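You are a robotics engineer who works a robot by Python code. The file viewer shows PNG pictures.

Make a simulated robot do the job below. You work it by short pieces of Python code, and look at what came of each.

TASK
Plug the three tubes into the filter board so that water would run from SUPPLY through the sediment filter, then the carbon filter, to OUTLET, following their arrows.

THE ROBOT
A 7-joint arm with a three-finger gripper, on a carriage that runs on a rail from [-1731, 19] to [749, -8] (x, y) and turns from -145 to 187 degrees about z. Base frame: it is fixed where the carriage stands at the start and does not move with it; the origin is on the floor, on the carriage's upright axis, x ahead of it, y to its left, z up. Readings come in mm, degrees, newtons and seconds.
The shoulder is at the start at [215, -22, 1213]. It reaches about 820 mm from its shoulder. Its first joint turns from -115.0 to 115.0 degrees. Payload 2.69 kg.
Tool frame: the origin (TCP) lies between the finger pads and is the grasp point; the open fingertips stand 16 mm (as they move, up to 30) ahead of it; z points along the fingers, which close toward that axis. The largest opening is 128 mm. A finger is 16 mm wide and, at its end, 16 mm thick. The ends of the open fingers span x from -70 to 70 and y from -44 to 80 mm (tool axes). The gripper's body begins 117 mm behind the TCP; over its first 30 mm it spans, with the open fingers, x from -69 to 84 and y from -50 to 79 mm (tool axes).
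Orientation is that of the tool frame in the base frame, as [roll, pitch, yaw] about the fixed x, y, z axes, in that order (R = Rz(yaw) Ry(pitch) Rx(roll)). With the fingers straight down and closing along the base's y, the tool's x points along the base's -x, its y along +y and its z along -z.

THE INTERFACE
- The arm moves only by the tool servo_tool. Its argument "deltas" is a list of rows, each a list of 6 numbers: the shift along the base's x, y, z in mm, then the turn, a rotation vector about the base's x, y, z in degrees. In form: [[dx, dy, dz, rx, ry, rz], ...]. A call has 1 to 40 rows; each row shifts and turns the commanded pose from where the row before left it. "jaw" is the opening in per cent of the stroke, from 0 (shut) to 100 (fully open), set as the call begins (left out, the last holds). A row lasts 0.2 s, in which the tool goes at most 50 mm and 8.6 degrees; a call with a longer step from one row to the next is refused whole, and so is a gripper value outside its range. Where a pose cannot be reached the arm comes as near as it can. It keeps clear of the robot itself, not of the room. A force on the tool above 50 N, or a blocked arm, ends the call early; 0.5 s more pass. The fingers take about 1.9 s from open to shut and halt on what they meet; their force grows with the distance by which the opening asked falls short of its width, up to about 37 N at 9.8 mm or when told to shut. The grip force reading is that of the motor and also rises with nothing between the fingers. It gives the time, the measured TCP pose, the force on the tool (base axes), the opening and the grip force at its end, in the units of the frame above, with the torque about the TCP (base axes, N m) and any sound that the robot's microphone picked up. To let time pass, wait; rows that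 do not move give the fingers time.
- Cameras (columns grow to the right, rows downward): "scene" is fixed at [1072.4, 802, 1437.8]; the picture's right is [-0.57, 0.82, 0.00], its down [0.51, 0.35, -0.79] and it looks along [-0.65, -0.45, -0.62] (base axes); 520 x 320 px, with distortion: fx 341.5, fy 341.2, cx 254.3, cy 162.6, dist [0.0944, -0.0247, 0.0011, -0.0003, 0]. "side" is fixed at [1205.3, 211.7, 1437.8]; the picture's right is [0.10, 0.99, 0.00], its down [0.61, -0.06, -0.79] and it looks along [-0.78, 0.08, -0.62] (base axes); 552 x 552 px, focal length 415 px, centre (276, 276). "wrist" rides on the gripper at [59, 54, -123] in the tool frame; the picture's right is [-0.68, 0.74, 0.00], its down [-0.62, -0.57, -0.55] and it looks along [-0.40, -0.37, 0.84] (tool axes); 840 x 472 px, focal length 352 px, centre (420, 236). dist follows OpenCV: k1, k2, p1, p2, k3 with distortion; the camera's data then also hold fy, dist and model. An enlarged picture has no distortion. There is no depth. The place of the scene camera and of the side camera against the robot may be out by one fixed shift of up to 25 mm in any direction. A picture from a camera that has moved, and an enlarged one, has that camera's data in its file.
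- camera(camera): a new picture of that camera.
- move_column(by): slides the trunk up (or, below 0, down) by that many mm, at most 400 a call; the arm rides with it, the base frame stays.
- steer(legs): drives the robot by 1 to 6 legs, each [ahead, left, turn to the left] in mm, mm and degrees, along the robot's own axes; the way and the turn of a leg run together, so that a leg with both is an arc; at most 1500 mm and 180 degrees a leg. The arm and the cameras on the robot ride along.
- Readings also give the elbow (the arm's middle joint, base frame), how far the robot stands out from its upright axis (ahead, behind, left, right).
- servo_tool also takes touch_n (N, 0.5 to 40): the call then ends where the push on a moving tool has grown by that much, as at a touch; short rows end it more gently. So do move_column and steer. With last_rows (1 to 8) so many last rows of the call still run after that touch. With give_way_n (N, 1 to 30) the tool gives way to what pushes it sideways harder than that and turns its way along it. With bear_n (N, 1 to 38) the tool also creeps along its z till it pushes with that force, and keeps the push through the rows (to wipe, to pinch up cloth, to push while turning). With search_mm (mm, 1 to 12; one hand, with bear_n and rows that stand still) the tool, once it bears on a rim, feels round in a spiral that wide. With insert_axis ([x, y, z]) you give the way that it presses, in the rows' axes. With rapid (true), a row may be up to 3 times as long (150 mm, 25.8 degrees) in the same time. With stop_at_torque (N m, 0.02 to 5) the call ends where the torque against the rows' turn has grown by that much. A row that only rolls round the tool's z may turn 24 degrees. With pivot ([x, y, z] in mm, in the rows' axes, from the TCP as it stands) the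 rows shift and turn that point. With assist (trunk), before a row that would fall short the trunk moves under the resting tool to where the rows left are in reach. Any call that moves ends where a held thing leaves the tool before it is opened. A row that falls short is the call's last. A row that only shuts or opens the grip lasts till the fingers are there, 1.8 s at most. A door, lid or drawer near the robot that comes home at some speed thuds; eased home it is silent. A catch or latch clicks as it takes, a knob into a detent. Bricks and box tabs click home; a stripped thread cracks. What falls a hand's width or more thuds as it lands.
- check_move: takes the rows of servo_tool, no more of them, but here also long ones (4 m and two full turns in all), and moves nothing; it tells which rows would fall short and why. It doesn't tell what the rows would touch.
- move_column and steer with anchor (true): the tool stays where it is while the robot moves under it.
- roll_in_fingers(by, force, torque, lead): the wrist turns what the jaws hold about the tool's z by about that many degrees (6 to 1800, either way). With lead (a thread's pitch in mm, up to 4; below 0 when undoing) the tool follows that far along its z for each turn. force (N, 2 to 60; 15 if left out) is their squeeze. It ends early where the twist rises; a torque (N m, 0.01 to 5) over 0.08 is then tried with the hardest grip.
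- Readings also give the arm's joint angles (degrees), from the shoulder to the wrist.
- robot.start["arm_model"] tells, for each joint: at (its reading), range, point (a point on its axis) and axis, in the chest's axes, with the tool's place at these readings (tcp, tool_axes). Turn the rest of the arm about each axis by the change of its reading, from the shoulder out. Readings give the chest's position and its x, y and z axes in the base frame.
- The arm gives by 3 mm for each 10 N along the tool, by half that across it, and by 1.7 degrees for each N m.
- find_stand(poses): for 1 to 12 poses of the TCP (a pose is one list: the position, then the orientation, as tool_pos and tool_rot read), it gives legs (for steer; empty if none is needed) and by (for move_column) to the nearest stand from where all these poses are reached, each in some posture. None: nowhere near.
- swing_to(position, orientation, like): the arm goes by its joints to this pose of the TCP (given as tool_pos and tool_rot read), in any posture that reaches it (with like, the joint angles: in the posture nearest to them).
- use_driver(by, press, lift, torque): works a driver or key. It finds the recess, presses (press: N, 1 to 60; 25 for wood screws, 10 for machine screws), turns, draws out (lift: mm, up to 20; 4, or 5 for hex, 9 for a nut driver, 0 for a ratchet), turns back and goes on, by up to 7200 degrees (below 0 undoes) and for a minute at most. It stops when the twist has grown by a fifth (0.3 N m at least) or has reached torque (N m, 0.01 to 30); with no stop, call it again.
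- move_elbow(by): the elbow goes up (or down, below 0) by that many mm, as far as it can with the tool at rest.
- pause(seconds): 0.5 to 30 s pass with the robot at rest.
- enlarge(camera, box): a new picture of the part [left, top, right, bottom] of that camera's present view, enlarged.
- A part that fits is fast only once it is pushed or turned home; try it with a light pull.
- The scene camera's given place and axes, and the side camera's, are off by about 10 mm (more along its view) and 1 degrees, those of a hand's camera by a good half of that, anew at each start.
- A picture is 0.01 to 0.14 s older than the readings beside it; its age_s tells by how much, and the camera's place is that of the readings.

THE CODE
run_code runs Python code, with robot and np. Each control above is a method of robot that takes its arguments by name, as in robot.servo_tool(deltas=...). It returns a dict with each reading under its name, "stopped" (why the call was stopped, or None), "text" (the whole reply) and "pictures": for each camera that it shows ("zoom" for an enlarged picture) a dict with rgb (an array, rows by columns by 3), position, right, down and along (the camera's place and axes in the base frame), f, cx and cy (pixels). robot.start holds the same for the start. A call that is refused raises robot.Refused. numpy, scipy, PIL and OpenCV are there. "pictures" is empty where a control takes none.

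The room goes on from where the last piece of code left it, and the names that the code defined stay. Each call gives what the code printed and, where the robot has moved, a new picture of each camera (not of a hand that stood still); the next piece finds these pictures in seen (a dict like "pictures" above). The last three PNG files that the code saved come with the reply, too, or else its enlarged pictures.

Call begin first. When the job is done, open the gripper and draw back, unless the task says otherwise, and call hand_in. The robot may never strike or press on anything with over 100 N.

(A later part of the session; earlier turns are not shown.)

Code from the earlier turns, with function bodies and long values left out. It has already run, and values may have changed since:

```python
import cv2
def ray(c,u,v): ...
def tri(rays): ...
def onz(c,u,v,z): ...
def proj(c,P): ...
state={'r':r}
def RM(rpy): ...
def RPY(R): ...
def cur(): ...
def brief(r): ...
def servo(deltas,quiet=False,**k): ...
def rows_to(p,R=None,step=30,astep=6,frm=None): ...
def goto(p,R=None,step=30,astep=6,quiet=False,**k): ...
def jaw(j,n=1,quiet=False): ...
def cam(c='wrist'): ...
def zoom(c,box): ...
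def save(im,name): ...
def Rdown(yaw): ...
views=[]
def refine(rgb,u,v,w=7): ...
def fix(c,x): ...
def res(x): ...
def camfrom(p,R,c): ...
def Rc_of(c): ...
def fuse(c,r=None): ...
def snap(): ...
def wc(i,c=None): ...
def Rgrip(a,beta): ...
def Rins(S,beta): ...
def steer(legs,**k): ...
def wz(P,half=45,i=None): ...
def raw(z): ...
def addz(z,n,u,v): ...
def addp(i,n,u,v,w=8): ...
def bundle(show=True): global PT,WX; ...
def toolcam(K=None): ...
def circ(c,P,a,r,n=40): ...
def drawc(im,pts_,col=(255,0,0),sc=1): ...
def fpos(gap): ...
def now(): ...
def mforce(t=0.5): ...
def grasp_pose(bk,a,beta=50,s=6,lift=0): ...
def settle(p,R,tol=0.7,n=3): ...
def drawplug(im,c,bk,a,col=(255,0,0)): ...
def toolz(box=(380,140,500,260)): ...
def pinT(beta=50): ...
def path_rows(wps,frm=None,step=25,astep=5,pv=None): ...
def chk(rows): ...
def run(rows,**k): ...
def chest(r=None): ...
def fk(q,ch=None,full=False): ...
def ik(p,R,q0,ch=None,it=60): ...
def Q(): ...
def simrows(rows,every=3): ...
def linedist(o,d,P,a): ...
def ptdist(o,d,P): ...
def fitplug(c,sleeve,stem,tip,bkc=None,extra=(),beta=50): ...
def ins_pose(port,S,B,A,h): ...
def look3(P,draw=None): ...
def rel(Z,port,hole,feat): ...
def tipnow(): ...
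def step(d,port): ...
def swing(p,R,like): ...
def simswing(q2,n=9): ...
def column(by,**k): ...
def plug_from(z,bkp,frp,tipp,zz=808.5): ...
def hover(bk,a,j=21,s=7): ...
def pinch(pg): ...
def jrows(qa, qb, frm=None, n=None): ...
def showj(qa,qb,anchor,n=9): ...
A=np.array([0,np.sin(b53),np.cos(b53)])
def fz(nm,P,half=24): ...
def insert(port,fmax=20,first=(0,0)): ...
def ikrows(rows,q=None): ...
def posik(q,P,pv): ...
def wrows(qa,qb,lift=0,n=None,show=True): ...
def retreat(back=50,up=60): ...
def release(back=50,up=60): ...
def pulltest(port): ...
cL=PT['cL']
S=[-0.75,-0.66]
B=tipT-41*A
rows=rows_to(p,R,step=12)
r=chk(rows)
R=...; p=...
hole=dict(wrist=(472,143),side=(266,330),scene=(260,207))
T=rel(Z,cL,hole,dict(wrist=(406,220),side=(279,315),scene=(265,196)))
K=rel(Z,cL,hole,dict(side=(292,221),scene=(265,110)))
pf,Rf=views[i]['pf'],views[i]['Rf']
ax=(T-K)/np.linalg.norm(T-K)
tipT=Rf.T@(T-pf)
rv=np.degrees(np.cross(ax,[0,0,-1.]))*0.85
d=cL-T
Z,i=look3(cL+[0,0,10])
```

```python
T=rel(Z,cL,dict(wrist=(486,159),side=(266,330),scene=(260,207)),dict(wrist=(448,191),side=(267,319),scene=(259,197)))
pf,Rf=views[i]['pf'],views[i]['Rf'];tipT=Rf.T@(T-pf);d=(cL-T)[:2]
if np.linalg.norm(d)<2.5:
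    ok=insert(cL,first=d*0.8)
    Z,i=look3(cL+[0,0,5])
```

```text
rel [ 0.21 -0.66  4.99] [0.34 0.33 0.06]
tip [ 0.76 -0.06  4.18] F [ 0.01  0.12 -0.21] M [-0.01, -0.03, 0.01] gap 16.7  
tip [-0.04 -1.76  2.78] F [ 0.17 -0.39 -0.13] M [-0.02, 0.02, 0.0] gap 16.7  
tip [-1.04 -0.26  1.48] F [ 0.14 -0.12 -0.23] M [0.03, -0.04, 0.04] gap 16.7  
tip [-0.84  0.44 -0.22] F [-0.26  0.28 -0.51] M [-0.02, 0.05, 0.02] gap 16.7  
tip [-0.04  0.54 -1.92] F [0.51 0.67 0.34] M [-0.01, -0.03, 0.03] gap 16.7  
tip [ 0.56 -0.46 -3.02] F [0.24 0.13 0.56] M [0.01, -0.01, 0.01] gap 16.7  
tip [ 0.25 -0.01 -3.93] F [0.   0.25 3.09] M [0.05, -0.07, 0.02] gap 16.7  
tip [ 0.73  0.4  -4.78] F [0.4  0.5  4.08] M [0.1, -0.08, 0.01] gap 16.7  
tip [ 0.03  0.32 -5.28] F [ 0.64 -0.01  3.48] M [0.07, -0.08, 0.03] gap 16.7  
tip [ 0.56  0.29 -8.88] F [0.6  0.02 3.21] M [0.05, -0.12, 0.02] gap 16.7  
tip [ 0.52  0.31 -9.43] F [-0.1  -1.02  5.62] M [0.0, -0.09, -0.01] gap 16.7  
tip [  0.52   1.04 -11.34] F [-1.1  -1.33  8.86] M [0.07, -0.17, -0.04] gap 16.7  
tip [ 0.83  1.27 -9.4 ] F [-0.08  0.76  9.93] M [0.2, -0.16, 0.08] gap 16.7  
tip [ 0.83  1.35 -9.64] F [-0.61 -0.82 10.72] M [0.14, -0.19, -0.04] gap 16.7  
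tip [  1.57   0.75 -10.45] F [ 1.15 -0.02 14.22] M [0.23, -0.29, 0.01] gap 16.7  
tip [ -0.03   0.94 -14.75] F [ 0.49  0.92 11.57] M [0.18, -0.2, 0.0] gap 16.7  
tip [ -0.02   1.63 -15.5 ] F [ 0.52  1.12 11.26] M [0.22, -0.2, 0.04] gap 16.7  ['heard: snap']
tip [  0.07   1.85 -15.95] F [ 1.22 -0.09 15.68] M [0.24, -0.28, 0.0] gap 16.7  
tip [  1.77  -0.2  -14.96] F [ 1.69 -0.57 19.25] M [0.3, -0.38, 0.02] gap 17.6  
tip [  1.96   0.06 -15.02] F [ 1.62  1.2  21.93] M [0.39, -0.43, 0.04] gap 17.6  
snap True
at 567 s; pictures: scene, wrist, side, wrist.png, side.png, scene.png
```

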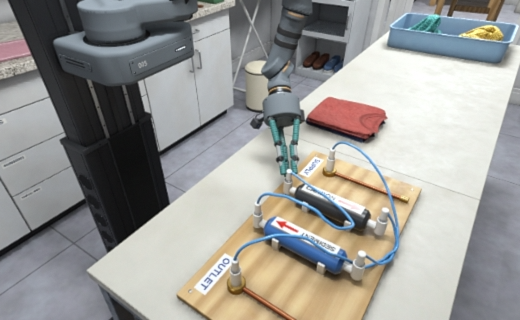

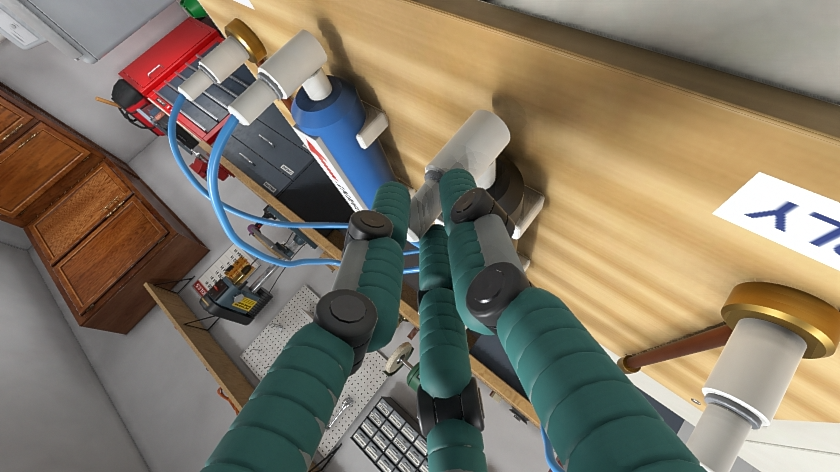

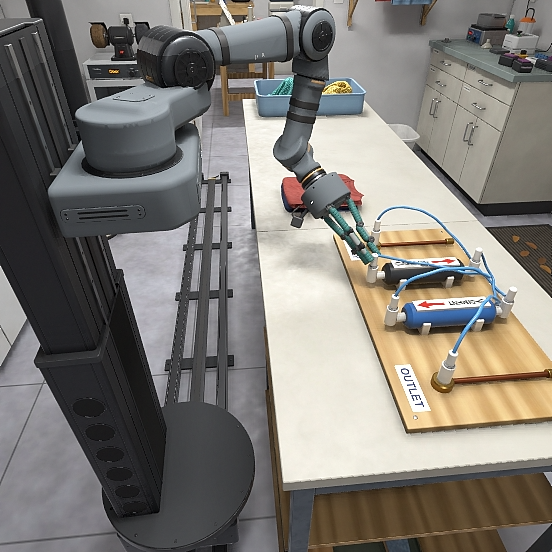

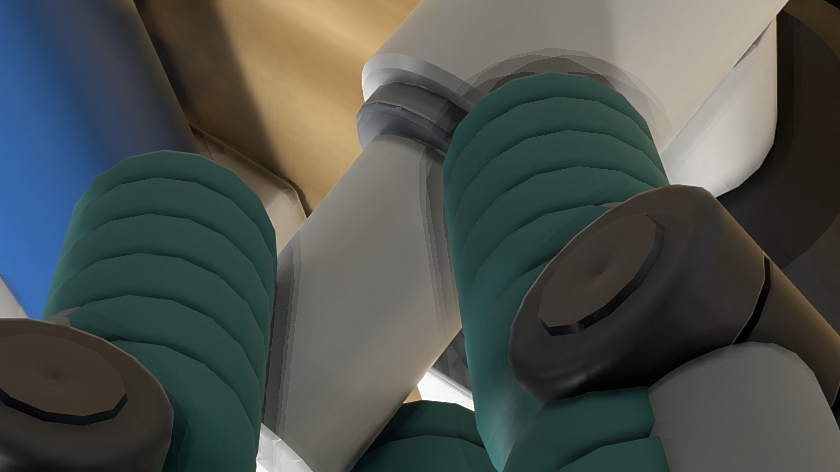

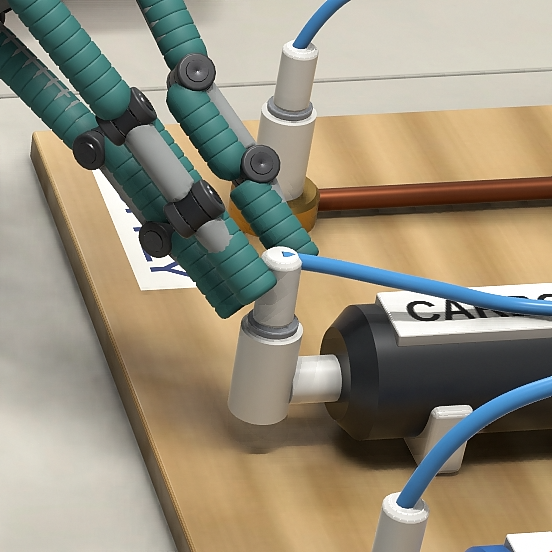

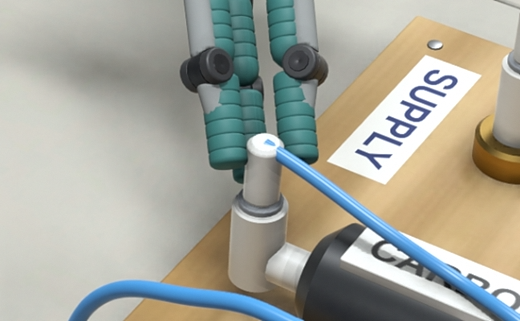

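```python
pulltest(cL)
release(60,140)
jaw(100,2)
r=robot.pause(seconds=5);state['r']=r
za=zoom('side',[330,190,552,412]);zb=zoom('scene',[190,120,440,320])
```

```text
tip [  1.57  -0.44 -15.13] F [1.51 2.08 0.55] M [0.11, 0.02, 0.03] gap 17.6  
tip [  1.3   -0.2  -15.36] F [-0.95  1.38 -6.73] M [-0.06, 0.2, 0.06] gap 17.6  
t 574.1 pos [427.5, 456.1, 1077.8] rot [-127.9, -2.9, -48.8] F [0.0, -0.7, 1.5] M [0.0, 0.03, -0.01] gap 30.9 gf 0.1 J [-67.6, 31.6, 40.9, 136.0, 107.3, -60.9, -81.2] stop: None
    ["joints allow a turn about the tool's z of: [280.0, -90.0]"]
t 575.8 pos [427.3, 456.2, 1078.1] rot [-127.7, -3.0, -48.9] F [0.4, -0.2, -0.2] M [-0.01, 0.04, 0.02] gap 128.2 gf 0.0 J [-67.7, 31.5, 41.1, 135.9, 107.6, -61.2, -81.0] stop: None
    ['mean force: [0.15, 0.01, 0.03]', "joints allow a turn about the tool's z of: [280.0, -90.0]"]
at 581 s; pictures: scene, wrist, side, 614_zoom.png, 615_zoom.png
```

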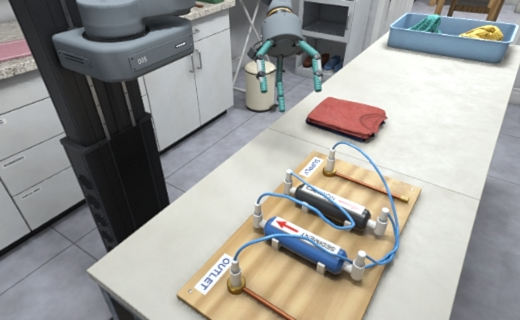

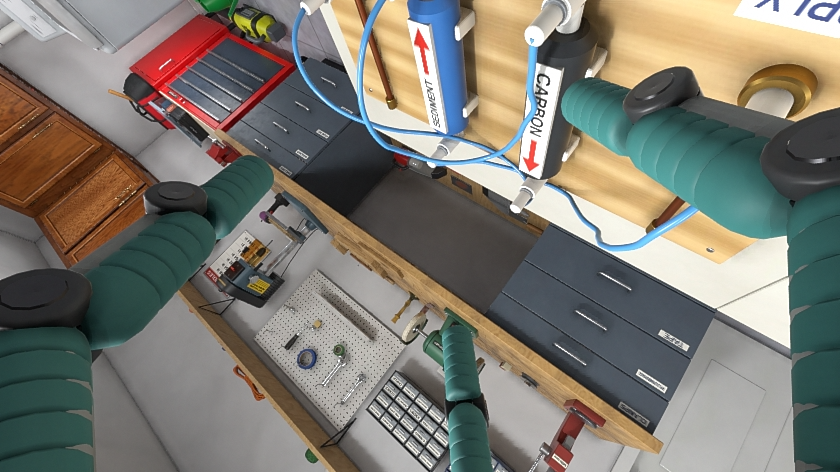

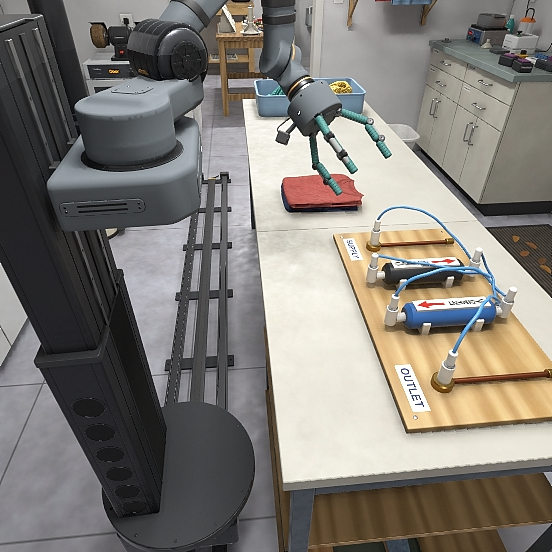

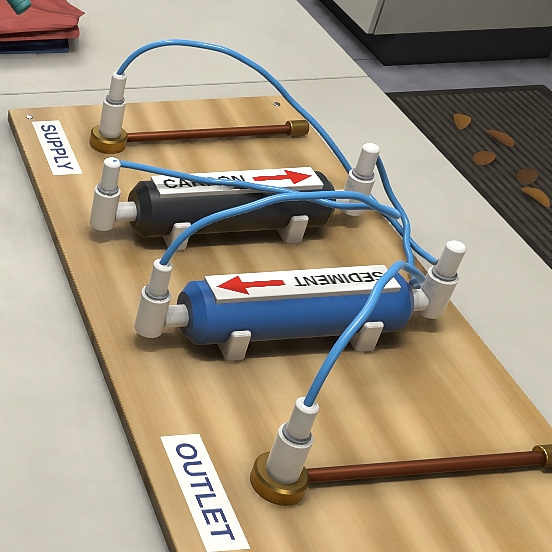

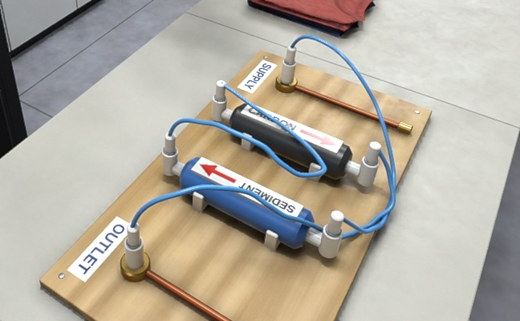

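```python
ims=[]
for n in('sup','sR','sL','cL','cR','out'):
    z=fz('side',PT[n]+[0,0,8],22);im=cv2.resize(z['rgb'],(360,360));cv2.putText(im,n,(8,28),0,0.9,(255,0,0),2);ims.append(im)
save(np.vstack([np.hstack(ims[:3]),np.hstack(ims[3:])]),'a.png')
```

```text
at 581 s; pictures: a.png
```

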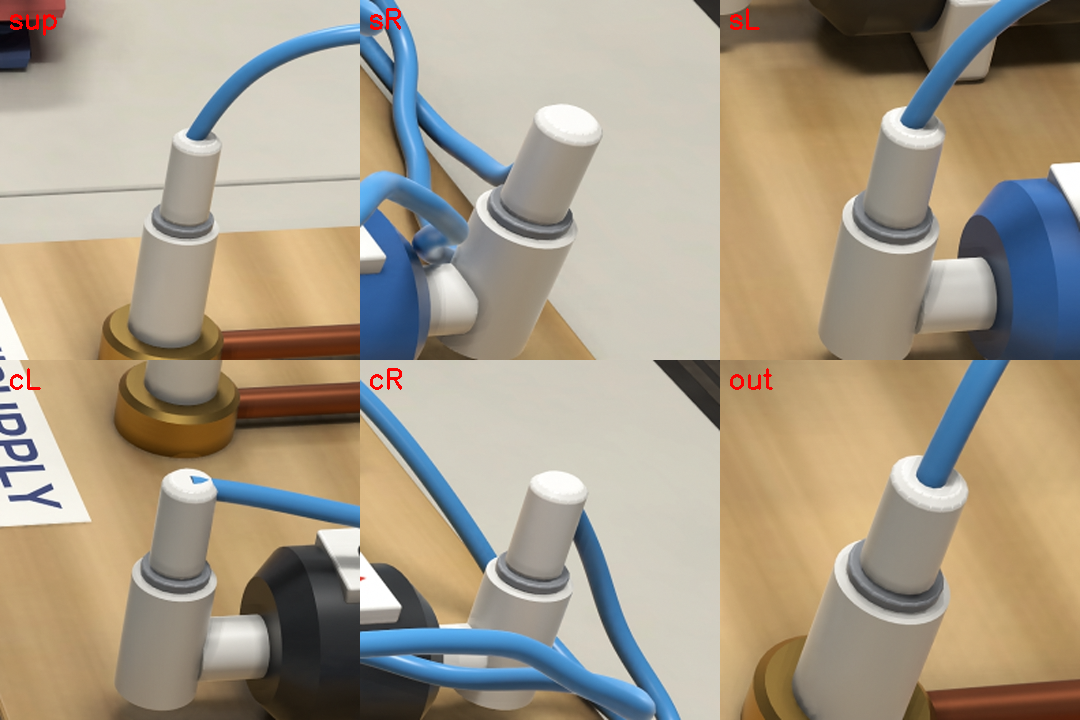

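Request:
hand_in()

```text
Handed in.
```

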